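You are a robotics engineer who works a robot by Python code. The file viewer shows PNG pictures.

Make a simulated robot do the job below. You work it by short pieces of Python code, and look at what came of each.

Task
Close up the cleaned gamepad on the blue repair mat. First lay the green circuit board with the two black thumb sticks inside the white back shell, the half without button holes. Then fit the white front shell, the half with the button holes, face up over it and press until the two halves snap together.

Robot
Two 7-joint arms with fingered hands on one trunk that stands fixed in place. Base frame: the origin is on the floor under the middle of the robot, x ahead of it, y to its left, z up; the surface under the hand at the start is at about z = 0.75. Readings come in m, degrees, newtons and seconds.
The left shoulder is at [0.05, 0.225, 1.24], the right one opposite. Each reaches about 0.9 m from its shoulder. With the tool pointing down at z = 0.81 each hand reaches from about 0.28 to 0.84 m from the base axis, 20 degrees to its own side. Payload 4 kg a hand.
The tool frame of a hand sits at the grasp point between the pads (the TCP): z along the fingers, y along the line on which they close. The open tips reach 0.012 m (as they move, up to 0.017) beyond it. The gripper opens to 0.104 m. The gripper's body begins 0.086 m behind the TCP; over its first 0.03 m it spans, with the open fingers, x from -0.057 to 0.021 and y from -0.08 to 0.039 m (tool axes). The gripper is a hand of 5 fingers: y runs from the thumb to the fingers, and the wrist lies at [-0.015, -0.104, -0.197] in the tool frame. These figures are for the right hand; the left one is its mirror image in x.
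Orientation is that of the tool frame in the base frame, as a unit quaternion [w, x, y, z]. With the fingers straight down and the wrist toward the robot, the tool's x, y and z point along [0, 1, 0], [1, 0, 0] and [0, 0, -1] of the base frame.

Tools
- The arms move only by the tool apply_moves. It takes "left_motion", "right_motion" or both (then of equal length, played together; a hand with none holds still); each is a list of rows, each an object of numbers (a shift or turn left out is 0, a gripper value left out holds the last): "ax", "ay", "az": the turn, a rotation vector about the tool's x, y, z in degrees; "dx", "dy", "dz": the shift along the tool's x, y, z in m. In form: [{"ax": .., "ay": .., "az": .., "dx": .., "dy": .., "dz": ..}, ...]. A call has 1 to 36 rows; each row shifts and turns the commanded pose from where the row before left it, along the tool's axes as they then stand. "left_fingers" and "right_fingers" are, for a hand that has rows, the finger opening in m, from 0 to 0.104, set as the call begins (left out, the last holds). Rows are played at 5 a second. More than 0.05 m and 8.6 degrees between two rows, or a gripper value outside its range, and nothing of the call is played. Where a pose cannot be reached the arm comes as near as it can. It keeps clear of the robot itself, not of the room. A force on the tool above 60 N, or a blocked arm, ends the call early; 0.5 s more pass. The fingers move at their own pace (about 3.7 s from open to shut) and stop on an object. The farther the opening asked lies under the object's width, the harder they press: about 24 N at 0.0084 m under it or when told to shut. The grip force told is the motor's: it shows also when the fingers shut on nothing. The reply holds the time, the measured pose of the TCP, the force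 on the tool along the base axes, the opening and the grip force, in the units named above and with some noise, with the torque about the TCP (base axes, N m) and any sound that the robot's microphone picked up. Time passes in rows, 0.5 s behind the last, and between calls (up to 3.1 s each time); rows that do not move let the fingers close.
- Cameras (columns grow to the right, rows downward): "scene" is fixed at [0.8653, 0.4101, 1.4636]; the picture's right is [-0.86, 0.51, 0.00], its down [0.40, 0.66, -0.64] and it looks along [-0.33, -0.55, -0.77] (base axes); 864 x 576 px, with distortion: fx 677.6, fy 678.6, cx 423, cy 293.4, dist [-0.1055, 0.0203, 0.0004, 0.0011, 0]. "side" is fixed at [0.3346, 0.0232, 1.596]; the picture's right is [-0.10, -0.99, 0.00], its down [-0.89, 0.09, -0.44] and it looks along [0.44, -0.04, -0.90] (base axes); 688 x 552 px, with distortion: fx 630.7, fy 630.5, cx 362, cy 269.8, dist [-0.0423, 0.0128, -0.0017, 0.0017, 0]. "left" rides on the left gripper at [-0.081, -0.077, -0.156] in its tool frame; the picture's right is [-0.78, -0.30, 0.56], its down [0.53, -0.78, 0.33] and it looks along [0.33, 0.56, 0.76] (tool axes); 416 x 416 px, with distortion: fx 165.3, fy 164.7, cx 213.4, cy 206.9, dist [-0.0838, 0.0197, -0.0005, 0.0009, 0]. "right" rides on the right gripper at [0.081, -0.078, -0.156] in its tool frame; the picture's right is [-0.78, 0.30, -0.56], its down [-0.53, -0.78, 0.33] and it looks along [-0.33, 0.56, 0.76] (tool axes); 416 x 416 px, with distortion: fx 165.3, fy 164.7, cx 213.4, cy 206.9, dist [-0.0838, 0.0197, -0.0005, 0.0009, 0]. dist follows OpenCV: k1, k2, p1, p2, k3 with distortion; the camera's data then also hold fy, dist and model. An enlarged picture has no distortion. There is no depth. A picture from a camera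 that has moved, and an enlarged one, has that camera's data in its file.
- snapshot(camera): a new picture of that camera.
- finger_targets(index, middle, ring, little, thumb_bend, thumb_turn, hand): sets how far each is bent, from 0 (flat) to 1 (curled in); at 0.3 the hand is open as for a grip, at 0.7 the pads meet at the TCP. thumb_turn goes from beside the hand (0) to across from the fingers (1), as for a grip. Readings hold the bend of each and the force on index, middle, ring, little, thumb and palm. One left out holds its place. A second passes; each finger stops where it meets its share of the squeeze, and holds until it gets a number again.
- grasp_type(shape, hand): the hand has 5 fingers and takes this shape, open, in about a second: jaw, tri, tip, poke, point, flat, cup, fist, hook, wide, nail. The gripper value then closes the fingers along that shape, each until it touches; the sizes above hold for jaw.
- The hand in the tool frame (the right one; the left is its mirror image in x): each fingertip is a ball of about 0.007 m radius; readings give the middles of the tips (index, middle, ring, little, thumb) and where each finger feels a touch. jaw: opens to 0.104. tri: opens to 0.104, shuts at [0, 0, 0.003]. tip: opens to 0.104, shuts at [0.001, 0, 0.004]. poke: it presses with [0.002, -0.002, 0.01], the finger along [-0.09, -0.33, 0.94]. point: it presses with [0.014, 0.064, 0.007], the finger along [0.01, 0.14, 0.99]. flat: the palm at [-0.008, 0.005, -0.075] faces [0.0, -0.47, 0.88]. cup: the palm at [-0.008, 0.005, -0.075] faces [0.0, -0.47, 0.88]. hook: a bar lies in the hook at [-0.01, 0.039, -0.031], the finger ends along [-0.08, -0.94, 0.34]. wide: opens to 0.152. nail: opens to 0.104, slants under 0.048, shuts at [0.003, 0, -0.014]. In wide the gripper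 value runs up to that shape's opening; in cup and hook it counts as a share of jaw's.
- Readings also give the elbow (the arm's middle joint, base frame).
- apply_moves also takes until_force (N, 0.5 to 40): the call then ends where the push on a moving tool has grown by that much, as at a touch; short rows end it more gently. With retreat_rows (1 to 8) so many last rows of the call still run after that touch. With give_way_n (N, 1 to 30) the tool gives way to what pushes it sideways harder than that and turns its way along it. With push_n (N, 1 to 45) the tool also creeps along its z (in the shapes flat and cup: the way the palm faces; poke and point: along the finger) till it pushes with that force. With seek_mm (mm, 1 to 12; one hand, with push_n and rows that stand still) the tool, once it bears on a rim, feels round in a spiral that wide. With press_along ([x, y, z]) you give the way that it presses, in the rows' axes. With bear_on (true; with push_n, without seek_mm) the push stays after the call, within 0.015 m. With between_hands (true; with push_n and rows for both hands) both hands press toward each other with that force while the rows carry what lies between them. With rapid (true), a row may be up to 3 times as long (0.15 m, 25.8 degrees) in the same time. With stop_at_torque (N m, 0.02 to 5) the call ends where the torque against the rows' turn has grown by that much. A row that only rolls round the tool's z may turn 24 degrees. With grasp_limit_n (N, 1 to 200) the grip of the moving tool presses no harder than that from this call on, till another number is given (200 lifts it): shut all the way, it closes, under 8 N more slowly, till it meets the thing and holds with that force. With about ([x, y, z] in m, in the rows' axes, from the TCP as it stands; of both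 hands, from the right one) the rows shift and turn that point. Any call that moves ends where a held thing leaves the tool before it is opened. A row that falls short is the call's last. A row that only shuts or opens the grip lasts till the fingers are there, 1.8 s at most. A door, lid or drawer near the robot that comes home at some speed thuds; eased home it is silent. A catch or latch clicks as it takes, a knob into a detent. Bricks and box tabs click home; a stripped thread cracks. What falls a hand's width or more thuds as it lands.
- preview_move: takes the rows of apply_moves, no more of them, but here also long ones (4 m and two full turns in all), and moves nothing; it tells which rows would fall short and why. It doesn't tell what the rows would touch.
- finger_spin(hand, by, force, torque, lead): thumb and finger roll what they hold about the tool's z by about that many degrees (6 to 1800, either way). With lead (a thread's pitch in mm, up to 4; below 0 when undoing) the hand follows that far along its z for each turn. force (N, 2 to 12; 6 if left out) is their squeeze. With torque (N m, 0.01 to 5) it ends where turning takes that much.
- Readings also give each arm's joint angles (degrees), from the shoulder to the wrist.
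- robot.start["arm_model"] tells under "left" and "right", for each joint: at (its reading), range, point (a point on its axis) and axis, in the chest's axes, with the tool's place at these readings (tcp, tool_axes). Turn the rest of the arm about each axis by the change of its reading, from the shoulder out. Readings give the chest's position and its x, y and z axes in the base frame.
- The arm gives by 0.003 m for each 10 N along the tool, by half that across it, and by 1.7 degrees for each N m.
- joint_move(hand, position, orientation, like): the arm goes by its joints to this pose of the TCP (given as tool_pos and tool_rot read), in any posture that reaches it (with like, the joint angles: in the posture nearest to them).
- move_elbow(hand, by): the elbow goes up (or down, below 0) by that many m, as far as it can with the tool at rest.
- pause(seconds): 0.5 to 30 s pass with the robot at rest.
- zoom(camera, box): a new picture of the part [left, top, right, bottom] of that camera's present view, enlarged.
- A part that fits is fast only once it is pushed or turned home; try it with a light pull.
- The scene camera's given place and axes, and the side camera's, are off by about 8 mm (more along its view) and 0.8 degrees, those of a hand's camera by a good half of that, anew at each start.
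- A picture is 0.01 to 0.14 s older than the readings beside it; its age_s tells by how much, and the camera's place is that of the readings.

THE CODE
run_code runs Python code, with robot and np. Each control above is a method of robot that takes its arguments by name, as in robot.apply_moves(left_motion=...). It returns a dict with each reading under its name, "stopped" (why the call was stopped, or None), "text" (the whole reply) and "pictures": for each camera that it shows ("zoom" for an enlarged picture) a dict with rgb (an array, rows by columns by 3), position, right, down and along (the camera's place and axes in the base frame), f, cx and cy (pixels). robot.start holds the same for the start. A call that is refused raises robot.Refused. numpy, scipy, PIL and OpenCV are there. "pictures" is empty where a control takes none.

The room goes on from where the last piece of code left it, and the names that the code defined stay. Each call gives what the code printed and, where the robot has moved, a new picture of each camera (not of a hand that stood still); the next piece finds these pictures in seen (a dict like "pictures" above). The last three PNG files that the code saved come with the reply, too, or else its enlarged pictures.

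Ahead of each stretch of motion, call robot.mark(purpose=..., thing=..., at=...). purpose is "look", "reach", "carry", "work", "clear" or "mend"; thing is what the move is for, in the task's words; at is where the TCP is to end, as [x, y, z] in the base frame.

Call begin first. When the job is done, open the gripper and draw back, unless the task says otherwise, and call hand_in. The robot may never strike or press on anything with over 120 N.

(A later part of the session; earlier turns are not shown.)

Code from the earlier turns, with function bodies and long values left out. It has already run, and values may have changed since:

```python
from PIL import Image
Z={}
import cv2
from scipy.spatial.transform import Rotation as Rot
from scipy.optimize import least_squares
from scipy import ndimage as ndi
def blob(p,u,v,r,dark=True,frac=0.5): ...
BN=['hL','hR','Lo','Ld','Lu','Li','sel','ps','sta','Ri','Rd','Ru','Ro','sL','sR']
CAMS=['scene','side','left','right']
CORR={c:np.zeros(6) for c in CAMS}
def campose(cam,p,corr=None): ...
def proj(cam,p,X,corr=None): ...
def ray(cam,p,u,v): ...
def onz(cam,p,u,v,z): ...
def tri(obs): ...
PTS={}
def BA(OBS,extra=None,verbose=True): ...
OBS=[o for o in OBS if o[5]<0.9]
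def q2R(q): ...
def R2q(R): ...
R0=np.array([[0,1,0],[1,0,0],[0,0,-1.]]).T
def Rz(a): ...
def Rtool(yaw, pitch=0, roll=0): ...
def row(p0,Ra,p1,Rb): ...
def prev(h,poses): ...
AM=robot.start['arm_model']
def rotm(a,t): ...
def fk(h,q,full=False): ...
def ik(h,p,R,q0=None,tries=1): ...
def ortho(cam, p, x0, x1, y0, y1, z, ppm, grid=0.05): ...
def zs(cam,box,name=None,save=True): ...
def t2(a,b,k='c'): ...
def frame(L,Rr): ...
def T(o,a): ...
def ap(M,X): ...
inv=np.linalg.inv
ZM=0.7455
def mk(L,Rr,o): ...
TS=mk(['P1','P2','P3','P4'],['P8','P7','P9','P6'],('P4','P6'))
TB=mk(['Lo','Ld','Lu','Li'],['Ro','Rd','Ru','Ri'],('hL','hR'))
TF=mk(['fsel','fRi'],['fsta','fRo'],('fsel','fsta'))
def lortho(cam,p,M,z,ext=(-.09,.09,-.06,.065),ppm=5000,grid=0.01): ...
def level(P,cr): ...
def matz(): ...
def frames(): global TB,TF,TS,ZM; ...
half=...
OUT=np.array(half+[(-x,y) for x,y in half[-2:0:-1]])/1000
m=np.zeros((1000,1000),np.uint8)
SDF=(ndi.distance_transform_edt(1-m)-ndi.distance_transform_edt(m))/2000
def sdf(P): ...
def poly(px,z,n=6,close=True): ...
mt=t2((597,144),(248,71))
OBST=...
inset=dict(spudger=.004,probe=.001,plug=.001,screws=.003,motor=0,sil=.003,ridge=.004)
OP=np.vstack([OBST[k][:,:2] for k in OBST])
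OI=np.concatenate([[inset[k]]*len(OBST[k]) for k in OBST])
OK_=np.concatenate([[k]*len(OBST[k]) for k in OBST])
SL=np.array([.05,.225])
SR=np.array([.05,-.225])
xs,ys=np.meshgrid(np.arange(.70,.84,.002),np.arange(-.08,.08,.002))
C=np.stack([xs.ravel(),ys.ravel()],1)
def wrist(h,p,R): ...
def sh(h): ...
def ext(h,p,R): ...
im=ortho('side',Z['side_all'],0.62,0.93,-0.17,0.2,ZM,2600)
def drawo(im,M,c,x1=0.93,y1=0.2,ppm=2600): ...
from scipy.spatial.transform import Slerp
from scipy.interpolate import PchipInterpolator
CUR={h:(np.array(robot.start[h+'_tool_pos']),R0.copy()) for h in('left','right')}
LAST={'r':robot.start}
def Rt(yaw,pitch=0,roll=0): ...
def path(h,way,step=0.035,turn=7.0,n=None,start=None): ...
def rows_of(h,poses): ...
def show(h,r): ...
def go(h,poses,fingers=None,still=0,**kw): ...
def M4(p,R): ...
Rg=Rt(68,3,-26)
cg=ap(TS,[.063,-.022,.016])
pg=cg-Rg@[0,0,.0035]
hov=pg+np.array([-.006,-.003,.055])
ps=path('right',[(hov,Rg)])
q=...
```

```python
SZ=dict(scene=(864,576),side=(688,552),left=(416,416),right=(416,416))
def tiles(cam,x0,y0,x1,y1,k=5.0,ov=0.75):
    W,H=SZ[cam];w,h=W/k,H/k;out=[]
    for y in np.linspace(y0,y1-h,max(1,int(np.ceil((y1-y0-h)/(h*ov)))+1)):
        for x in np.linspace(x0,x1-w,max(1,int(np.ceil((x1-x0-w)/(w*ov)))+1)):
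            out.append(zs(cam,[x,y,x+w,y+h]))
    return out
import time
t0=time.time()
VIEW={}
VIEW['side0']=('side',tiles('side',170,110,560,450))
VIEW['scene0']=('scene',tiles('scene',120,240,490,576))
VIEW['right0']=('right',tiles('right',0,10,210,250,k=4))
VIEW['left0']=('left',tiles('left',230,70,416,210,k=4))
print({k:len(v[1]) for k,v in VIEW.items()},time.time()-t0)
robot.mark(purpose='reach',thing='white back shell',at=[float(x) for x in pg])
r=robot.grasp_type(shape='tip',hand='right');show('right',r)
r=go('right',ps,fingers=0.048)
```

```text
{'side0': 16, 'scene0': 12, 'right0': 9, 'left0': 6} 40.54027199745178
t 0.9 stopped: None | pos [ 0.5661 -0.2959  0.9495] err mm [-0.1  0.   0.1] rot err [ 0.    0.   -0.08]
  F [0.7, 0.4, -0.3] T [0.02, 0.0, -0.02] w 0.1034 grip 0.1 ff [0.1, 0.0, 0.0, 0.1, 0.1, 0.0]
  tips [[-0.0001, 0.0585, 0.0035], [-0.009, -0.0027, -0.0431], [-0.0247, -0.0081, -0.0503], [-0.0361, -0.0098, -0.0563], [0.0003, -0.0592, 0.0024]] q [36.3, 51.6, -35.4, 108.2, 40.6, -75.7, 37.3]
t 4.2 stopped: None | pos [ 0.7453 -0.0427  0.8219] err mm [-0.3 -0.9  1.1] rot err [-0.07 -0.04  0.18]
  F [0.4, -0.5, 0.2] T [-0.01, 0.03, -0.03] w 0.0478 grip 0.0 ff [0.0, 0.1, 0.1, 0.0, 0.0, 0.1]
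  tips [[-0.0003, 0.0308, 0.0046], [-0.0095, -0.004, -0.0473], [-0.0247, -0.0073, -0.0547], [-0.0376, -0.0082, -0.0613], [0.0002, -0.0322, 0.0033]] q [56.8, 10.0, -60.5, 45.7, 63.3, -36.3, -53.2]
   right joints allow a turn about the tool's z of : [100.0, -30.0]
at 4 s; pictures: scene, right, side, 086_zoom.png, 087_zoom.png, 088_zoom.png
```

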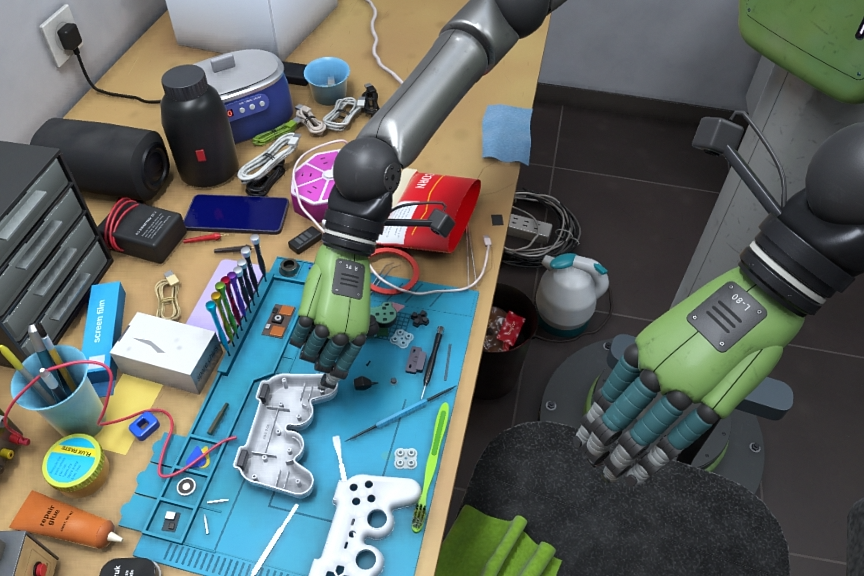

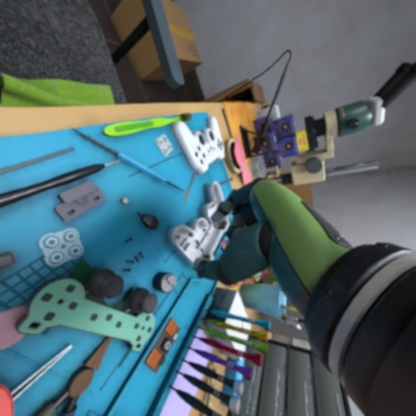

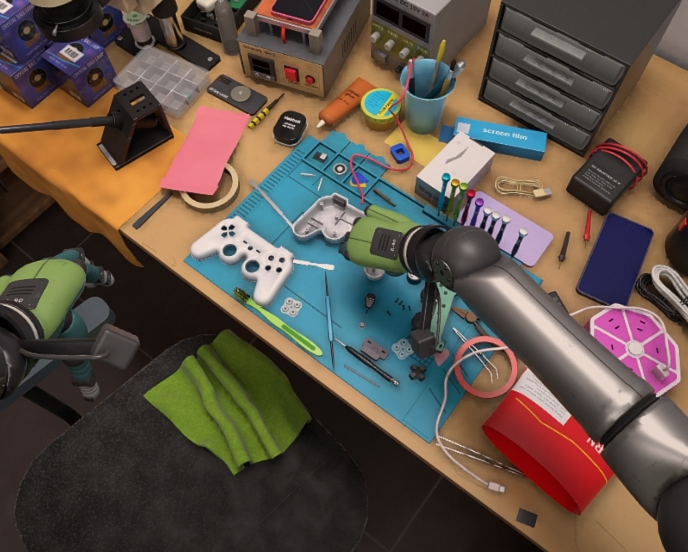

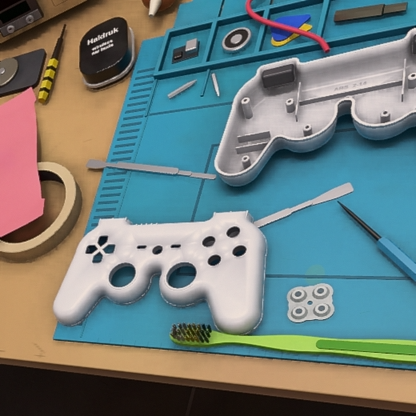

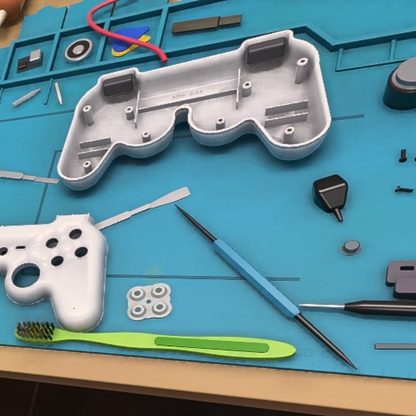

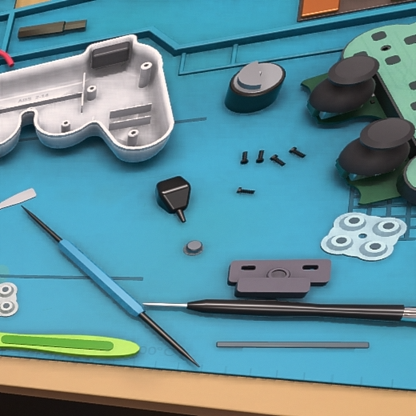

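```python
VIEW['right1']=('right',[zs('right',b) for b in([10,255,110,355],[75,265,175,365],[30,170,140,280],[155,175,245,265],[145,100,235,190],[120,305,210,395])])
def best_tile(cam,tl,X):
    b=None
    for p in tl:
        t,R=campose(cam,p)
        if (X-t)@R[:,2]<0.02: continue
        uv=proj(cam,p,X);H,W=p['rgb'].shape[:2];m=min(uv[0],uv[1],W-uv[0],H-uv[1])
        if b is None or m>b[0]: b=(m,p)
    return b[1] if b and b[0]>8 else None
def patch(cam,p,X,r,ppm=5000,Rm=np.eye(3)):
    n=int(round(r*ppm));vv,uu=np.mgrid[-n:n+1,-n:n+1]
    P=X+(np.stack([uu/ppm,-vv/ppm,0*uu],-1).reshape(-1,3))@Rm.T
    uv=proj(cam,p,P).reshape(2*n+1,2*n+1,2).astype(np.float32)
    if '_g' not in p: p['_g']=p['rgb'].astype(np.float32).mean(2)
    return cv2.GaussianBlur(cv2.remap(p['_g'],uv[...,0],uv[...,1],cv2.INTER_CUBIC,borderMode=cv2.BORDER_REPLICATE),(0,0),1.0)
def match(tpl,cam,p,X,sr,Rm=np.eye(3),ppm=5000):
    r=(tpl.shape[0]-1)/2/ppm
    im=patch(cam,p,X,r+sr,Rm=Rm);c=cv2.matchTemplate(im,tpl,cv2.TM_CCOEFF_NORMED)
    j,i=np.unravel_index(c.argmax(),c.shape)
    if min(i,j)==0 or i==c.shape[1]-1 or j==c.shape[0]-1: return None,0,None
    di=.5*(c[j,i-1]-c[j,i+1])/(c[j,i-1]-2*c[j,i]+c[j,i+1]);dj=.5*(c[j-1,i]-c[j+1,i])/(c[j-1,i]-2*c[j,i]+c[j+1,i])
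    h=(c.shape[0]-1)/2;d=np.array([(i+di-h)/ppm,-(j+dj-h)/ppm,0])
    return proj(cam,p,X+Rm@d),float(c.max()),d
def annot(cam,p,pts):
    im=p['rgb'].copy()
    for n,X in pts.items():
        u,v=proj(cam,p,X)
        if 0<u<im.shape[1] and 0<v<im.shape[0]:
            cv2.circle(im,(int(round(u)),int(round(v))),2,(255,0,0),-1);cv2.putText(im,n,(int(u)+4,int(v)-4),0,0.35,(255,255,0),1)
    return im
ims=[annot('right',p,PTS) for p in VIEW['right1'][1]]
Image.fromarray(np.vstack([np.hstack(ims[:3]),np.hstack(ims[3:])])).save('r1.png')
for p in VIEW['right1'][1]: print(p['position'],p['along'])
for p in VIEW['right0'][1][:3]: print(p['position'],p['along'])
print(seen['right']['position'],LAST['r']['pictures'].keys())
rr=robot.snapshot(camera='right');print(rr['text'])
```

```text
[ 0.5844 -0.0677  0.9207] [ 0.805   0.3048 -0.509 ]
[ 0.5844 -0.0677  0.9207] [ 0.805   0.3048 -0.509 ]
[ 0.5844 -0.0677  0.9207] [ 0.805   0.3048 -0.509 ]
[ 0.5844 -0.0677  0.9207] [ 0.805   0.3048 -0.509 ]
[ 0.5844 -0.0677  0.9207] [ 0.805   0.3048 -0.509 ]
[ 0.5844 -0.0677  0.9207] [ 0.805   0.3048 -0.509 ]
[ 0.4895 -0.2147  1.105 ] [ 0.5551 -0.3355 -0.7611]
[ 0.4895 -0.2147  1.105 ] [ 0.5551 -0.3355 -0.7611]
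[ 0.4895 -0.2147  1.105 ] [ 0.5551 -0.3355 -0.7611]
[ 0.5844 -0.0677  0.9207] dict_keys([])
taken
at 4 s; pictures: r1.png
```

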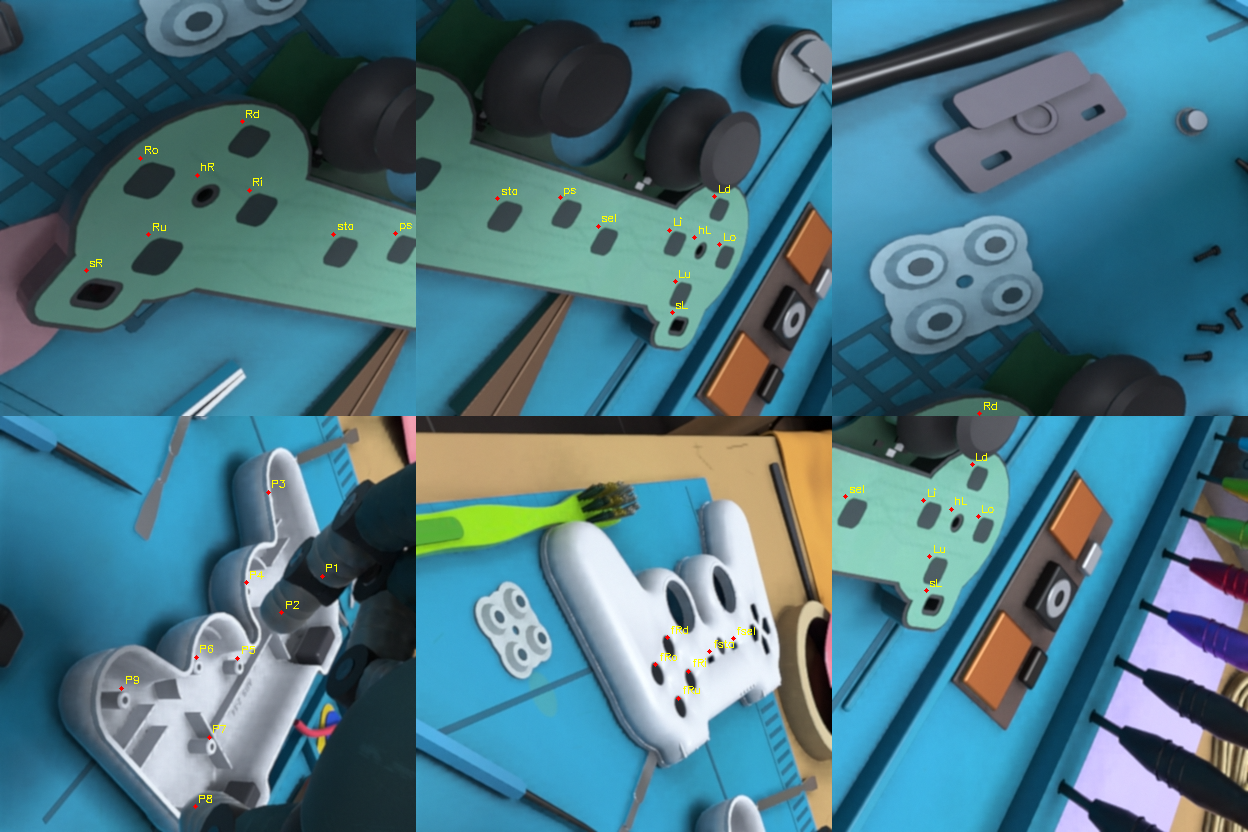

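```python
V1=VIEW['right1'][1]
man=[(0,'Ro',148,180),(0,'Rd',249,141),(0,'Ri',257,209),(0,'Ru',157,256),(0,'sta',340,251),(1,'sel',188,241),(1,'Li',259,243),(1,'Lu',265,295),(1,'Lo',309,256),(3,'P9',124,284),(3,'P7',211,331),(3,'P6',199,251),(4,'fRo',241,258),(4,'fRu',265,292)]
s=BA(OBS+[('right',V1[i],n,u,v,1.0) for i,n,u,v in man],level,verbose=False);frames()
for c in CAMS: print(c,CORR[c][:3]*1000,np.degrees(CORR[c][3:]))
# extra static marks
def tall(a,b): return tri([('side',Z['side_all'],*a),('scene',Z['scene_all'],*b)])
FEAT={n:(PTS[n].copy(),0.0042) for n in BN[2:13]}
FEAT.update({'P%d'%i:(PTS['P%d'%i].copy(),0.0024) for i in range(1,10)})
FEAT.update({n:(PTS[n].copy(),0.0055) for n in['fRi','fRo','fRu','fRd','fsel','fsta']})
FEAT['sil1']=(t2((31,306),(553,448)),0.003)
FEAT['sil2']=(t2((137,480),(719,379),'b'),0.003)
FEAT['lend1']=(t2((261,402),(553,249)),0.005)
FEAT['lend2']=(t2((521,167),(267,151)),0.005)
FEAT['lend3']=(t2((601,215),(253,115),'b'),0.005)
FEAT['cam']=(tall((552,235),(314,89)),0.004)
FEAT['ring']=(tall((326,71),(137,403)),0.008)
FEAT['cap']=(t2((353,385),(513,185)),0.0034)
TPL={}
for n,(X,r_) in FEAT.items():
    p=best_tile('side',VIEW['side0'][1],X);TPL[n]=(patch('side',p,X,r_),p,proj('side',p,X));PTS[n]=X.copy()
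def collect(view,names=None,sr=0.003,thr=0.8,pts=None,Rm=np.eye(3)):
    cam,tl=VIEW[view];out=[];msg=[]
    for n in (names or TPL):
        X=(pts or PTS)[n];p=best_tile(cam,tl,X)
        if p is None: continue
        uv,sc,d=match(TPL[n][0],cam,p,X,sr,Rm)
        if sc>thr: out.append((cam,p,n,uv[0],uv[1],0.3 if sc>0.93 else 0.6));msg.append('%s %.2f %.1f'%(n,sc,np.linalg.norm(d)*1000))
    print(view,len(out),'; '.join(msg));return out
OB={v:collect(v) for v in VIEW}
s=BA(sum(OB.values(),[]),level);frames();print(matz())
```

```text
[ 0.8112 -0.0039  0.7483] -37.86789524650983
[ 0.6753 -0.1231  0.7483] -114.80140430796841
[0.8088 0.1395 0.7483] -42.75031364480058
scene [-11.325   -3.1816  -3.44  ] [ 0.6006 -0.3622 -0.7506]
side [-0.5027 -0.2133  8.3193] [ 0.5106  0.1333 -0.1636]
left [ 0.4272 -1.286  -1.6563] [-0.128   0.1494 -0.0427]
right [-0.4158 -1.9525  0.8452] [-0.0565  0.1341 -0.0109]
side0 34 Lo 1.00 0.0; Ld 1.00 0.0; Lu 1.00 0.0; Li 1.00 0.0; sel 1.00 0.0; ps 1.00 0.0; sta 1.00 0.0; Ri 1.00 0.0; Rd 1.00 0.0; Ru 1.00 0.0; Ro 1.00 0.0; P1 0.99 0.0; P2 1.00 0.0; P3 1.00 0.0; P4 1.00 0.0; P5 1.00 0.0; P6 1.00 0.0; P7 1.00 0.0; P8 1.00 0.0; P9 1.00 0.0; fRi 1.00 0.0; fRo 1.00 0.0; fRu 1.00 0.0; fRd 1.00 0.0; fsel 1.00 0.0; fsta 1.00 0.0; sil1 1.00 0.0; sil2 1.00 0.0; lend1 1.00 0.0; lend2 1.00 0.0; lend3 1.00 0.0; cam 1.00 0.0; ring 1.00 0.0; cap 1.00 0.0
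scene0 33 Lo 0.99 0.1; Ld 0.99 0.0; Lu 0.99 0.1; Li 0.85 0.2; sel 0.99 0.1; ps 0.99 0.1; sta 0.99 0.1; Ri 0.99 0.1; Rd 0.99 0.1; Ru 0.97 0.0; Ro 0.99 0.1; P1 0.94 0.0; P2 0.94 0.1; P3 0.95 0.1; P4 0.95 0.0; P5 0.97 0.1; P6 0.95 0.1; P7 0.95 0.1; P8 0.95 0.1; P9 0.92 0.2; fRi 0.98 0.0; fRo 0.98 0.0; fRu 0.98 0.0; fRd 0.98 0.0; fsel 0.99 0.0; fsta 0.97 0.0; sil1 0.98 0.4; sil2 0.97 0.0; lend1 0.99 0.7; lend2 0.86 1.7; lend3 0.99 0.1; cam 0.98 1.6; ring 0.97 0.3
right0 31 Lo 0.96 0.1; Ld 0.96 0.1; Lu 0.96 0.2; Li 0.96 0.1; sel 0.96 0.1; ps 0.96 0.1; sta 0.96 0.1; Ri 0.96 0.1; Rd 0.97 0.1; Ru 0.96 0.2; Ro 0.96 0.1; P1 0.81 0.4; P2 0.89 0.3; P4 0.86 0.3; P5 0.89 0.3; P6 0.91 0.2; P8 0.92 0.2; P9 0.90 0.2; fRi 0.93 0.4; fRo 0.96 0.4; fRu 0.93 0.4; fRd 0.95 0.4; fsel 0.97 0.3; fsta 0.97 0.3; sil1 0.95 0.3; sil2 0.95 0.1; lend1 0.97 0.4; lend2 0.95 0.4; lend3 0.96 0.2; cam 0.92 0.6; ring 0.86 0.6
left0 23 Lo 0.99 0.3; Li 0.96 0.3; P1 0.92 0.3; P2 0.91 0.2; P3 0.92 0.2; P4 0.91 0.2; P6 0.91 0.0; P7 0.95 0.0; P8 0.92 0.1; P9 0.94 0.1; fRi 0.97 0.1; fRo 0.98 0.0; fRu 0.97 0.0; fRd 0.98 0.0; fsel 0.98 0.1; fsta 0.98 0.1; sil1 0.97 0.2; sil2 0.97 0.3; lend1 0.97 0.3; lend2 0.97 0.1; cam 0.93 0.7; ring 0.95 0.3; cap 0.84 0.2
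right1 28 Lo 0.99 0.2; Ld 0.98 0.1; Lu 0.99 0.1; Li 0.99 0.1; sel 0.99 0.1; ps 0.99 0.1; sta 0.98 0.1; Ri 0.98 0.1; Rd 0.99 0.1; Ru 0.99 0.1; Ro 0.99 0.1; P4 0.86 0.6; P5 0.89 0.2; P6 0.91 0.1; P7 0.87 0.2; P9 0.94 0.0; fRi 0.92 0.4; fRo 0.95 0.4; fRu 0.93 0.3; fRd 0.95 0.5; fsel 0.96 0.6; fsta 0.96 0.4; sil1 0.96 0.4; sil2 0.97 0.2; lend1 0.98 0.2; lend2 0.89 0.1; cam 0.91 0.8; cap 0.92 0.3
scene [-10.0283  -4.7477   0.5569] [ 0.6213 -0.3579 -0.6126]
side [-2.8385  0.5847 10.6738] [ 0.4805  0.3513 -0.0986]
left [ 0.3949 -1.3227 -0.8009] [-0.0781  0.4575  0.0022]
right [-0.2269 -3.0163 -0.7731] [-0.3395  0.0878 -0.081 ]
side 11 rms px 0.07; side 2 rms px 0.11; side 2 rms px 0.15; side 6 rms px 0.08; side 4 rms px 0.13; side 5 rms px 0.09; side 3 rms px 0.11; side 1 rms px 0.05; scene 8 rms px 0.12; scene 5 rms px 0.05; scene 1 rms px 0.12; scene 5 rms px 0.07; scene 4 rms px 0.89; scene 4 rms px 0.02; scene 2 rms px 0.06; scene 1 rms px 0.02; scene 2 rms px 0.05; scene 1 rms px 0.02; right 2 rms px 0.16; right 7 rms px 0.14; right 9 rms px 0.11; right 2 rms px 0.35; right 7 rms px 0.19; right 1 rms px 0.18; right 1 rms px 0.23; right 1 rms px 0.09; right 1 rms px 0.54; left 6 rms px 0.26; left 3 rms px 0.07; left 7 rms px 0.03; left 3 rms px 0.08; left 1 rms px 0.08; left 3 rms px 0.03; right 2 rms px 0.06; right 6 rms px 0.08; right 4 rms px 0.07; right 6 rms px 0.34; right 7 rms px 0.23; right 3 rms px 0.24; 
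Ld [ 0.716  -0.1328  0.7649] [0.8614 0.7017 2.2371]
Li [ 0.7034 -0.1374  0.765 ] [0.8562 0.6871 2.2359]
Lo [ 0.7206 -0.1454  0.7649] [0.8732 0.7028 2.2378]
Lu [ 0.708 -0.15   0.765] [0.8687 0.6879 2.2371]
P1 [0.8701 0.0284 0.7692] [0.9321 1.0093 2.2454]
P2 [0.8509 0.0073 0.7608] [0.9136 0.9617 2.2464]
P3 [0.8295 0.0543 0.7633] [0.9064 0.9564 2.2411]
P4 [0.8222 0.0126 0.7609] [0.8933 0.9158 2.2436]
P5 [ 0.8241 -0.0173  0.7584] [0.8945 0.9015 2.2473]
P6 [ 0.7946 -0.0228  0.7609] [0.8745 0.8513 2.2435]
P7 [ 0.8068 -0.0493  0.7609] [0.8881 0.8562 2.2463]
P8 [ 0.7909 -0.0729  0.7693] [0.8862 0.8226 2.2453]
P9 [ 0.7559 -0.04    0.7634] [0.8528 0.7859 2.2405]
Rd [ 0.6383 -0.0966  0.7649] [0.7958 0.6419 2.2331]
Ri [ 0.6429 -0.1092  0.7649] [0.8043 0.6414 2.2334]
Ro [ 0.6257 -0.1012  0.765 ] [0.7914 0.6327 2.2329]
Ru [ 0.6303 -0.1138  0.7649] [0.8003 0.632  2.2331]
cam [ 0.7578 -0.1751  0.7587] [0.9245 0.7467 2.2511]
cap [ 0.6708 -0.0136  0.7552] [0.8135 0.7035 2.2705]
fRd [0.7684 0.1144 0.7664] [0.8988 0.9047 2.2343]
fRi [0.7842 0.1093 0.7665] [0.905  0.9232 2.2354]
fRo [0.7633 0.0986 0.7667] [0.8862 0.8853 2.2345]
fRu [0.7791 0.0934 0.7668] [0.8931 0.9037 2.2359]
fsel [0.8152 0.147  0.7658] [0.9465 0.9993 2.2351]
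fsta [0.7975 0.128  0.7661] [0.9235 0.9577 2.235 ]
lend1 [0.6699 0.0152 0.7505] [0.7968 0.7142 2.2352]
lend2 [ 0.7424 -0.0758  0.7514] [0.8559 0.753  2.2512]
lend3 [ 0.6864 -0.188   0.7509] [0.8875 0.6653 2.2458]
ps [ 0.6731 -0.1233  0.7649] [0.829  0.6614 2.2348]
ring [ 0.9426 -0.0055  0.7548] [0.9809 1.1196 2.2606]
sel [ 0.6836 -0.1315  0.765 ] [0.8403 0.6686 2.2354]
sil1 [0.709  0.0847 0.7516] [0.8438 0.803  2.2354]
sil2 [ 0.63   -0.0667  0.7521] [0.7785 0.6446 2.2325]
sta [ 0.6601 -0.1205  0.7649] [0.8199 0.6512 2.2341]
[ 0.8084 -0.0051  0.7502] -37.99001592089018
[ 0.6753 -0.1231  0.7502] -114.97676050632704
[0.8064 0.1375 0.7502] -42.898686148726775
[[ 0.6864 -0.188   0.751 ]
 [ 0.6808 -0.1872  0.7504]
 [ 0.743  -0.0762  0.7499]
 [ 0.6702  0.0152  0.7497]]
at 4 s; pictures: none, as the robot has not moved
```

```python
def tips(h,r=None):
    r=r or LAST['r'];return np.array(r[h+'_tool_pos'])+np.array(r[h+'_fingertips'])@q2R(r[h+'_tool_rot']).T
def zat(cam,X,k=6,full=None):
    full=full or seen.get(cam) or robot.snapshot(camera=cam)['pictures'][cam]
    u,v=proj(cam,full,np.asarray(X,float));W,H=SZ[cam];w,h=W/k,H/k
    x=np.clip(u-w/2,0,W-w);y=np.clip(v-h/2,0,H-h)
    return zs(cam,[x,y,x+w,y+h])
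def ball(im,cam,p,X,r=0.007,c=(255,0,0)):
    t,R=campose(cam,p);d=X-t;d/=np.linalg.norm(d);a=np.cross(d,[.3,.2,1]);a/=np.linalg.norm(a);b=np.cross(d,a)
    th=np.linspace(0,2*np.pi,28,endpoint=False)
    for u,v in proj(cam,p,X+r*(np.outer(np.cos(th),a)+np.outer(np.sin(th),b))):
        if 0<=u<im.shape[1]-1 and 0<=v<im.shape[0]-1: im[int(round(v)),int(round(u))]=c
def crop(im,uv,h,out=400):
    u,v=int(uv[0]),int(uv[1]);I=np.pad(im,((h,h),(h,h),(0,0)))
    c=I[v:v+2*h,u:u+2*h];return cv2.resize(c,(out,out),interpolation=cv2.INTER_CUBIC)
def bright(im,g=0.7): return (255*(im/255.)**g).astype(np.uint8)
tp=tips('right');tl=tips('left');ims=[]
for cam,X,h in(('scene',tp[0],70),('right',tp[0],70),('right',tp[4],70),('side',tl[4],80),('scene',tl[0],110),('left',tl[4],70)):
    p=zat(cam,X);im=bright(p['rgb'])
    for Y in list(tp)+list(tl): ball(im,cam,p,Y)
    ims.append(crop(im,proj(cam,p,X),h))
t0=tips('right',robot.start)
for i in(0,4):
    p=Z['scene_rh'];im=bright(p['rgb'])
    for Y in t0: ball(im,'scene',p,Y)
    ims.append(crop(im,proj('scene',p,t0[i]),60))
ims.append(ims[-1]*0)
Image.fromarray(np.vstack([np.hstack(ims[i:i+3]) for i in(0,3,6)])).save('tips.png')
```

```text
at 4 s; pictures: tips.png
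```

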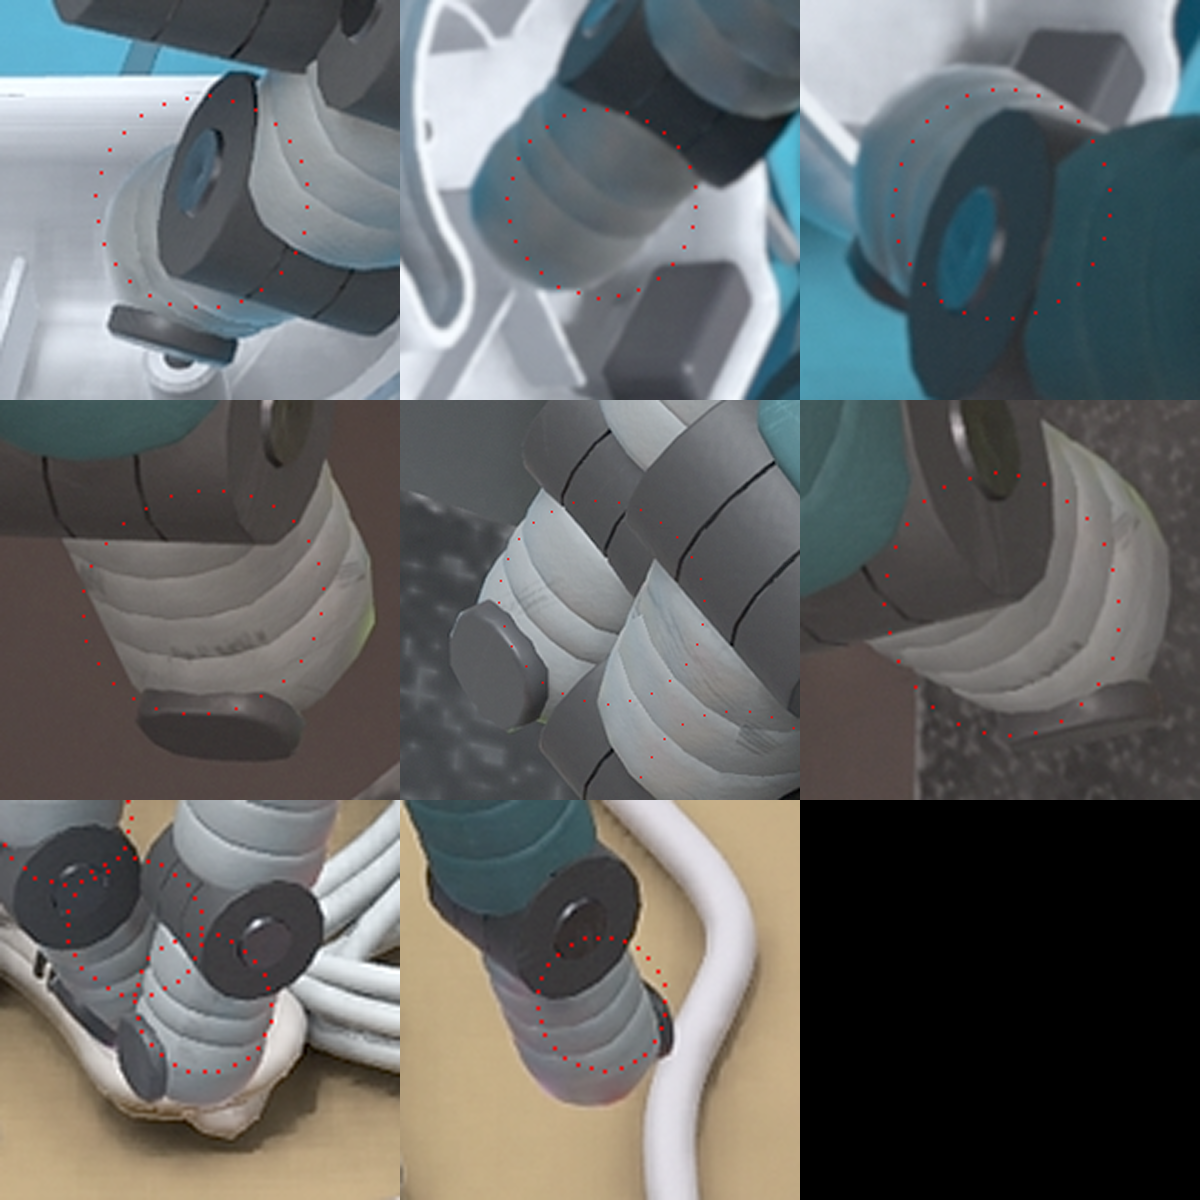

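```python
TIPOBS=[]
full0=robot.start['pictures']
def addtip(cam,p,X,du,dv,rpx,sig=0.001):
    # du,dv in units of crop px where the 7 mm ball has radius rpx
    t,R=campose(cam,p);z=(X-t)@R[:,2];k=p['f']/z
    uv=proj(cam,p,X)+np.array([du,dv])/rpx*0.007*k
    TIPOBS.append((cam,p,X.copy(),uv,sig*k))
addtip('scene',Z['scene_rh'],tp[0],5,37,105)
addtip('right',V1[3],tp[0],-41,2,94)
addtip('right',V1[3],tp[4],-38,-28,108,0.0015)
addtip('scene',Z['scene_rh'],t0[0],-7,39,66)
addtip('scene',Z['scene_rh'],t0[4],-16,37,66,0.0015)
addtip('side',Z['side_all'],tl[4],32,3,112,0.0015)
def extra(P,cr):
    return np.concatenate([level(P,cr)]+[(proj(c,p,X,cr[c])-uv)/sg for c,p,X,uv,sg in TIPOBS])
for v in OB: OB[v]=[o for o in OB[v] if o[2] not in('lend2',)]
s=BA(sum(OB.values(),[]),extra,verbose=False);frames();print(matz())
for c in CAMS: print(c,CORR[c][:3]*1000,np.degrees(CORR[c][3:]))
print([((proj(c,p,X)-uv)/sg).round(1) for c,p,X,uv,sg in TIPOBS])
for n in ['P1','P2','P3','P4','P5','ps','fsel','fsta','fRi','fRo','fRu','fRd','lend1','lend3']: print(n,round((PTS[n][2]-ZM)*1000,2),end='; ')
ims=[]
TD=T([.79,.006,ZM],-160)
for cam,p in(('side',Z['side_c']),('scene',Z['scene_c'])):
    im=ortho(cam,p,0.67,0.82,-0.085,0.055,ZM+0.004,4500,grid=0.02)
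    drawo(im,TD,(255,0,0),0.82,0.055,4500);ims.append(im)
Image.fromarray(np.hstack(ims)).save('map.png')
p=zs('right',[120,185,200,265],'r1_plug')
```

```text
[ 0.8074 -0.006   0.7537] -38.00329594101438
[ 0.6753 -0.1231  0.7537] -114.99426056879724
[0.8054 0.1367 0.7537] -42.913944525051754
[[ 0.6853 -0.189   0.7544]
 [ 0.6797 -0.1881  0.7539]
 [ 0.742  -0.0772  0.7533]
 [ 0.6692  0.0143  0.7531]]
scene [-9.5608 -7.435  -1.4744] [ 0.6539 -0.3554 -0.5862]
side [-2.1484 -0.3448  6.8336] [ 0.4651  0.3706 -0.0858]
left [-0.7543 -2.0694 -4.2392] [-0.0665  0.4754  0.0142]
right [ 2.1664 -2.8634 -3.6751] [-0.3556  0.0738 -0.0701]
[array([-0.5,  0.5]), array([ 0.6, -0.6]), array([0.2, 0.4]), array([ 0.5, -0.4]), array([ 0.8, -0. ]), array([-0.8, -0. ])]
P1 18.92; P2 10.54; P3 13.0; P4 10.57; P5 8.09; ps 14.69; fsel 15.44; fsta 15.78; fRi 16.2; fRo 16.41; fRu 16.49; fRd 16.13; lend1 0.16; lend3 0.72;
at 4 s; pictures: map.png, r1_plug.png
```

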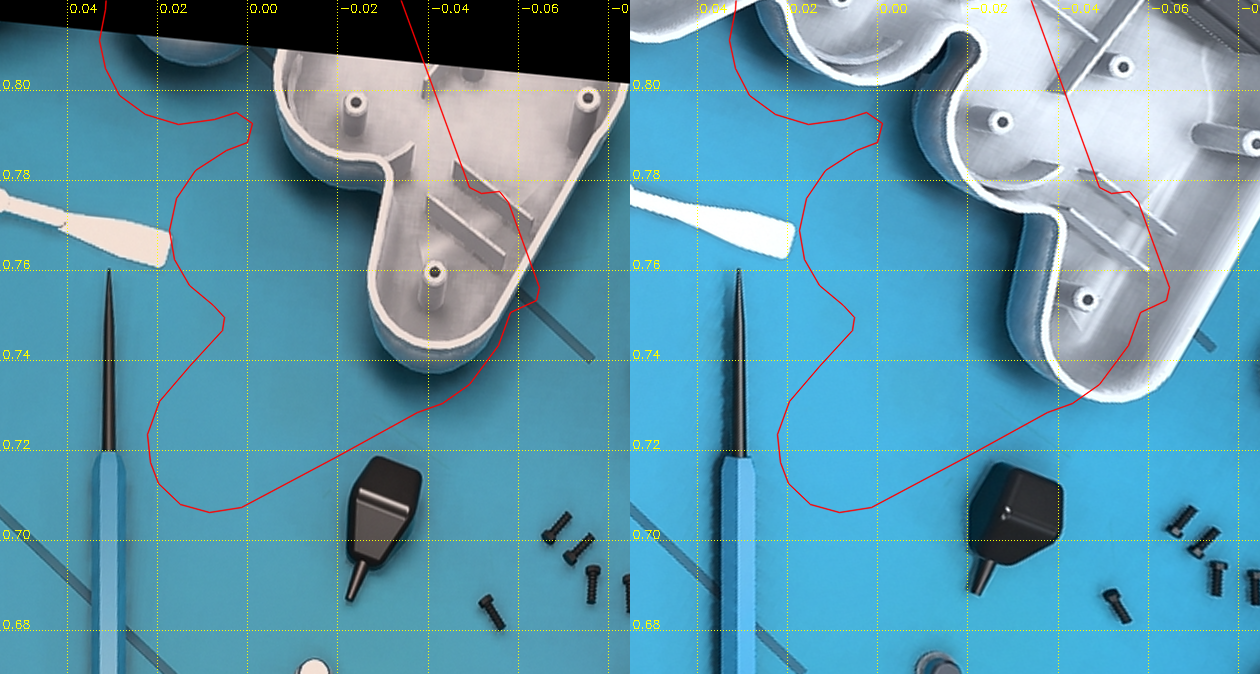

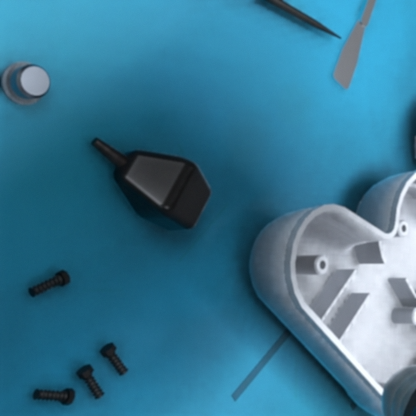

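```python
cg=ap(TS,[.063,-.022,.015]);pg=cg-Rg@[0,0,.004]
print(pg,ext('right',pg,Rg))
robot.mark(purpose='reach',thing='white back shell',at=[float(x) for x in pg])
r=go('right',path('right',[(pg+[-.001,0,.02],Rg),(pg,Rg)],step=0.008),fingers=0.044,until_force=4)
if not r['stopped']:
    r=go('right',[],fingers=0.0,still=2,grasp_limit_n=14)
```

```text
[ 0.7496 -0.0416  0.7723] 0.6648970918646762
t 6.7 stopped: None | pos [ 0.7506 -0.0414  0.7719] err mm [ 1.   0.2 -0.4] rot err [-0.12 -0.02 -0.07]
  F [0.2, 1.0, -0.2] T [-0.01, -0.03, 0.0] w 0.0438 grip 0.1 ff [0.1, 0.0, 0.1, 0.1, 0.0, 0.1]
  tips [[0.0005, 0.0292, 0.0042], [-0.0095, -0.004, -0.0473], [-0.0247, -0.0073, -0.0547], [-0.0356, -0.0086, -0.0625], [0.0002, -0.03, 0.0028]] q [55.6, 3.7, -57.2, 31.2, 70.8, -31.1, -68.2]
   right joints allow a turn about the tool's z of : [10.0, -10.0]
t 8.6 stopped: None | pos [ 0.7507 -0.0414  0.7721] err mm [ 1.1  0.2 -0.2] rot err [-0.12 -0.02 -0.07]
  F [0.0, 0.5, 0.7] T [0.02, 0.0, -0.02] w 0.0282 grip 12.4 ff [9.5, 0.1, 0.0, 0.1, 9.4, 0.0]
  tips [[-0.0003, 0.0193, 0.0032], [-0.0091, -0.0044, -0.0555], [-0.024, -0.0072, -0.0634], [-0.0358, -0.008, -0.0678], [0.001, -0.0189, 0.0015]] q [55.6, 3.7, -57.3, 31.3, 70.7, -31.1, -68.1]
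   left_mean force : [-0.02, 0.12, 0.08]
   right_mean force : [-0.05, -0.11, -0.01]
   right_touch : [[-0.0007, 0.016, 0.0033], None, None, None, [-0.0005, -0.0138, 0.0037]]
   right joints allow a turn about the tool's z of : [10.0, -10.0]
at 9 s; pictures: scene, right, side
```

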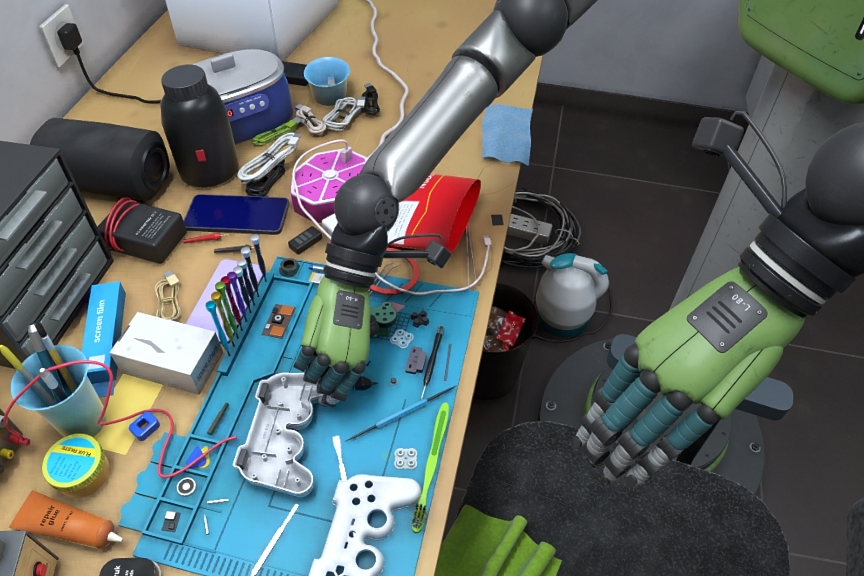

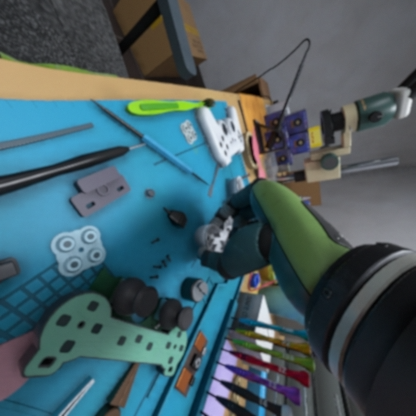

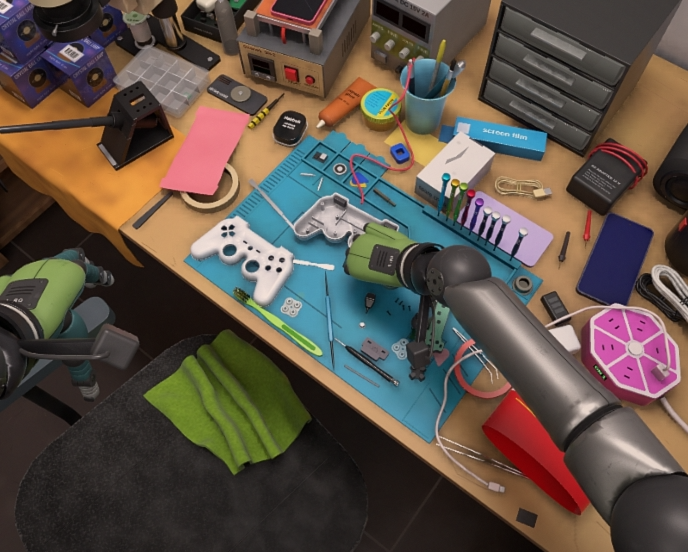

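```python
TS0,TB0,TF0=TS.copy(),TB.copy(),TF.copy()
MODEL={'S':{n:ap(inv(TS0),PTS[n]) for n in['P%d'%i for i in range(1,10)]},
       'B':{n:ap(inv(TB0),PTS[n]) for n in BN[2:13]},
       'F':{n:ap(inv(TF0),PTS[n]) for n in['fRi','fRo','fRu','fRd','fsel','fsta']}}
# recentre board frame on its pads
c=np.mean([MODEL['B'][n] for n in['Lo','Ld','Lu','Li','Ro','Rd','Ru','Ri']],0);c[2]=0
TB0[:3,3]=ap(TB0,c);MODEL['B']={n:ap(inv(TB0),PTS[n]) for n in BN[2:13]}
T0={'S':TS0,'B':TB0,'F':TF0}
def desc(M): 
    return 'o %s h %.1f yaw %.2f tilt(x-end up, y-end up) %.2f %.2f'%(M[:3,3],(M[2,3]-ZM)*1000,np.degrees(np.arctan2(M[1,1],M[0,1])),np.degrees(np.arcsin(M[2,0])),np.degrees(np.arcsin(M[2,1])))
def fitpose(k,M,views,srs=(0.005,0.002,0.0015),thr=0.8,flat=False,verbose=True,prior=(0.02,0.3)):
    mod=MODEL[k];M=M.copy();Mi=M.copy()
    for sr in srs:
        obs=[]
        for cam,tl in views:
            for n in mod:
                X=ap(M,mod[n]);p=best_tile(cam,tl,X)
                if p is None: continue
                uv,sc,d=match(TPL[n][0],cam,p,X,sr,M[:3,:3]@T0[k][:3,:3].T)
                if sc>thr: obs.append((cam,p,n,uv,sc))
        def mk_(x):
            N=Mi.copy();N[:3,3]+=x[:3];N[:3,:3]=Rot.from_rotvec(x[3:]).as_matrix()@Mi[:3,:3];return N
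        def f(x):
            N=mk_(x);r=[(proj(c,p,ap(N,mod[n]))-uv)/(0.3 if c in('scene','side') else 1.0) for c,p,n,uv,sc in obs]
            r+=[x[:3]/prior[0],x[3:]/prior[1]]
            if flat: r.append(np.array([N[2,0],N[2,1],(N[2,3]-Mi[2,3])*10])/1e-4)
            return np.concatenate(r)
        s=least_squares(f,np.zeros(6),loss='soft_l1',x_scale=1e-3);s=least_squares(f,s.x,loss='cauchy',f_scale=2,x_scale=1e-3);M=mk_(s.x)
    if verbose:
        print(' '.join('%s:%s(%.2f,%.1f)'%(c[:2],n,sc,np.linalg.norm(proj(c,p,ap(M,mod[n]))-uv)) for c,p,n,uv,sc in obs))
        sd=np.sqrt(np.diag(np.linalg.pinv(s.jac.T@s.jac)));print(k,desc(M),'sd',(sd[:3]*1000).round(2),np.degrees(sd[3:]).round(2))
    return M
vs=[('scene',[zat('scene',ap(TS,[0,.01,.01]),4.5)]),('side',[zat('side',ap(TS,[-.02,.01,.01]),5)])]
TS1=fitpose('S',TS0,vs);print('was',desc(TS0))
p=zat('right',CUR['right'][0],4.5);Image.fromarray(bright(p['rgb'])).save('a.png');Image.fromarray(vs[0][1][0]['rgb']).save('b.png')
def obst():
    mt=t2((597,144),(248,71))
    return {'spudger':poly([(42,89),(150,107),(227,116),(224,137),(150,122),(40,103)],0.0015,12),
'spudger2':np.array([onz('scene',Z['scene_f'],u,v,ZM+.001) for u,v in[(96,212),(106,218),(60,270),(20,340)]]),
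'probe':poly([(186,140),(201,255),(222,458),(206,461),(189,256)],0.005,20),
'plug':poly([(378,240),(415,245),(414,275),(397,308),(376,335),(367,303),(365,265)],0.006),
'motor':np.array([[mt[0]+.013*np.cos(a),mt[1]+.013*np.sin(a),ZM+.02] for a in np.linspace(0,6.28,24)])}
OBST=obst()
TD=T([.7895,.0035,ZM],-160)
G=inv(TS1)@M4(*CUR['right']);E=TD@G
for p,R in [CUR['right']]+path('right',[(E[:3,3],E[:3,:3])],n=8):
    M=M4(p,R)@inv(G);print(p,{k:round(float(sdf(ap(inv(M),v)).min()*1000),1) for k,v in OBST.items()},'thumb-plug',np.linalg.norm((p+R@[0,-.019,.002]-OBST['plug'])[:,:2],axis=1).min().round(4))
```

```text
sc:P1(0.95,0.1) sc:P2(0.95,0.2) sc:P3(0.95,0.0) sc:P4(0.95,0.1) sc:P5(0.98,0.0) sc:P6(0.95,0.1) sc:P7(0.96,0.1) sc:P8(0.97,0.1) si:P1(0.98,0.1) si:P2(0.98,0.2) si:P3(0.99,0.1) si:P4(0.99,0.0) si:P5(0.99,0.1)
S o [ 0.8073 -0.0071  0.7542] h 0.5 yaw -37.89 tilt(x-end up, y-end up) 0.08 -0.54 sd [0.04 0.04 0.08] [0.1  0.15 0.03]
was o [ 0.8074 -0.006   0.7537] h 0.0 yaw -38.00 tilt(x-end up, y-end up) -0.00 0.00
[ 0.7496 -0.0416  0.7723] {'spudger': 28.9, 'spudger2': 3.5, 'probe': 45.2, 'plug': 18.1, 'motor': 26.3} thumb-plug 0.0351
[ 0.7473 -0.0377  0.7722] {'spudger': 26.6, 'spudger2': 2.0, 'probe': 43.6, 'plug': 15.0, 'motor': 27.7} thumb-plug 0.0301
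[ 0.744  -0.0321  0.7721] {'spudger': 23.2, 'spudger2': 1.0, 'probe': 40.1, 'plug': 10.3, 'motor': 28.5} thumb-plug 0.0233
[ 0.7401 -0.0255  0.772 ] {'spudger': 19.2, 'spudger2': -0.5, 'probe': 36.2, 'plug': 6.1, 'motor': 27.5} thumb-plug 0.0159
[ 0.7359 -0.0183  0.7719] {'spudger': 14.7, 'spudger2': 0.5, 'probe': 31.7, 'plug': 3.5, 'motor': 26.0} thumb-plug 0.0085
[ 0.7317 -0.0111  0.7717] {'spudger': 10.6, 'spudger2': 2.5, 'probe': 26.1, 'plug': 4.3, 'motor': 25.6} thumb-plug 0.0026
[ 0.7278 -0.0044  0.7716] {'spudger': 6.7, 'spudger2': 4.7, 'probe': 19.1, 'plug': 4.5, 'motor': 25.7} thumb-plug 0.0065
[0.7245 0.0012 0.7715] {'spudger': 3.5, 'spudger2': 7.2, 'probe': 13.3, 'plug': 3.8, 'motor': 24.0} thumb-plug 0.0111
[0.7222 0.0051 0.7715] {'spudger': 1.6, 'spudger2': 8.3, 'probe': 9.3, 'plug': 2.5, 'motor': 23.0} thumb-plug 0.0155
at 9 s; pictures: a.png, b.png
```

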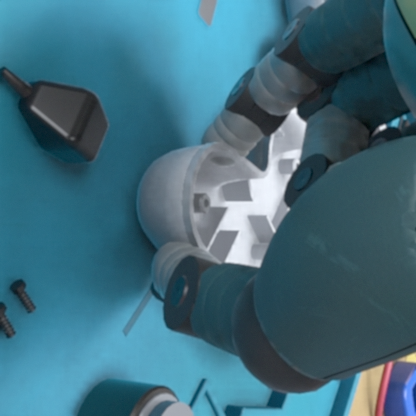

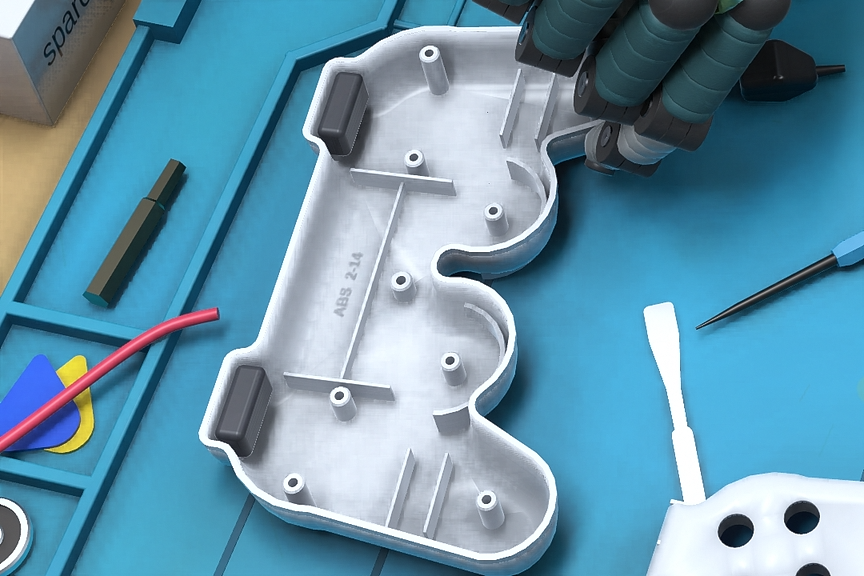

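```python
p0,Ra=CUR['right'];pe,Re=E[:3,3],E[:3,:3]
def slerp(A,B,t): return Slerp([0,1],Rot.from_matrix([A,B]))(t).as_matrix()
robot.mark(purpose='carry',thing='white back shell',at=[float(x) for x in pe])
ps=path('right',[(p0+[-.003,.001,.012],slerp(Ra,Re,.05)),((p0+pe)/2+[0,-.002,.018],slerp(Ra,Re,.5)),(pe+[0,0,.011],Re)],step=0.008,turn=4.5)
r=go('right',ps)
Mp=M4(*CUR['right'])@inv(G)
vs=[('scene',[zat('scene',ap(Mp,[0,.01,.01]),4.5,full0['scene'])]),('side',[zat('side',ap(Mp,[0,.01,.01]),4.5,full0['side'])])]
TS2=fitpose('S',Mp,vs,srs=(0.008,0.004,0.002));print('expected',desc(Mp))
```

```text
t 11.5 stopped: None | pos [0.7229 0.0051 0.782 ] err mm [ 0.7  0.  -0.5] rot err [ 0.16 -0.24  0.03]
  F [0.4, -0.3, 0.7] T [0.01, 0.02, -0.01] w 0.027 grip 13.8 ff [11.9, 0.0, 0.1, 0.0, 12.0, 0.0]
  tips [[-0.0003, 0.0193, 0.0032], [-0.0088, -0.0023, -0.0587], [-0.0253, -0.0044, -0.0658], [-0.037, -0.0054, -0.0697], [0.0006, -0.0192, 0.0035]] q [51.4, -1.7, -60.7, 44.3, 8.0, -43.9, 13.1]
   right_touch : [[-0.0008, 0.016, 0.003], None, None, None, [-0.0014, -0.0146, 0.0026]]
   right joints allow a turn about the tool's z of : [50.0, -40.0]
sc:P1(0.96,0.2) sc:P2(0.98,0.1) sc:P3(0.95,0.0) sc:P4(0.97,0.1) sc:P5(0.99,0.1) sc:P6(0.94,0.2) sc:P7(0.95,0.3) sc:P8(0.97,0.2) si:P1(0.96,0.2) si:P2(0.97,0.2) si:P3(0.96,0.1) si:P4(0.97,0.1) si:P5(0.97,0.3) si:P7(0.94,0.3) si:P8(0.96,0.4)
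S o [0.7891 0.0036 0.7624] h 8.7 yaw -69.83 tilt(x-end up, y-end up) 0.67 -3.14 sd [0.03 0.05 0.08] [0.14 0.1  0.04]
expected o [0.7895 0.0035 0.7647] h 11.0 yaw -70.00 tilt(x-end up, y-end up) 0.00 -0.00
at 11 s; pictures: scene, right, side, 113_zoom.png, 114_zoom.png
```

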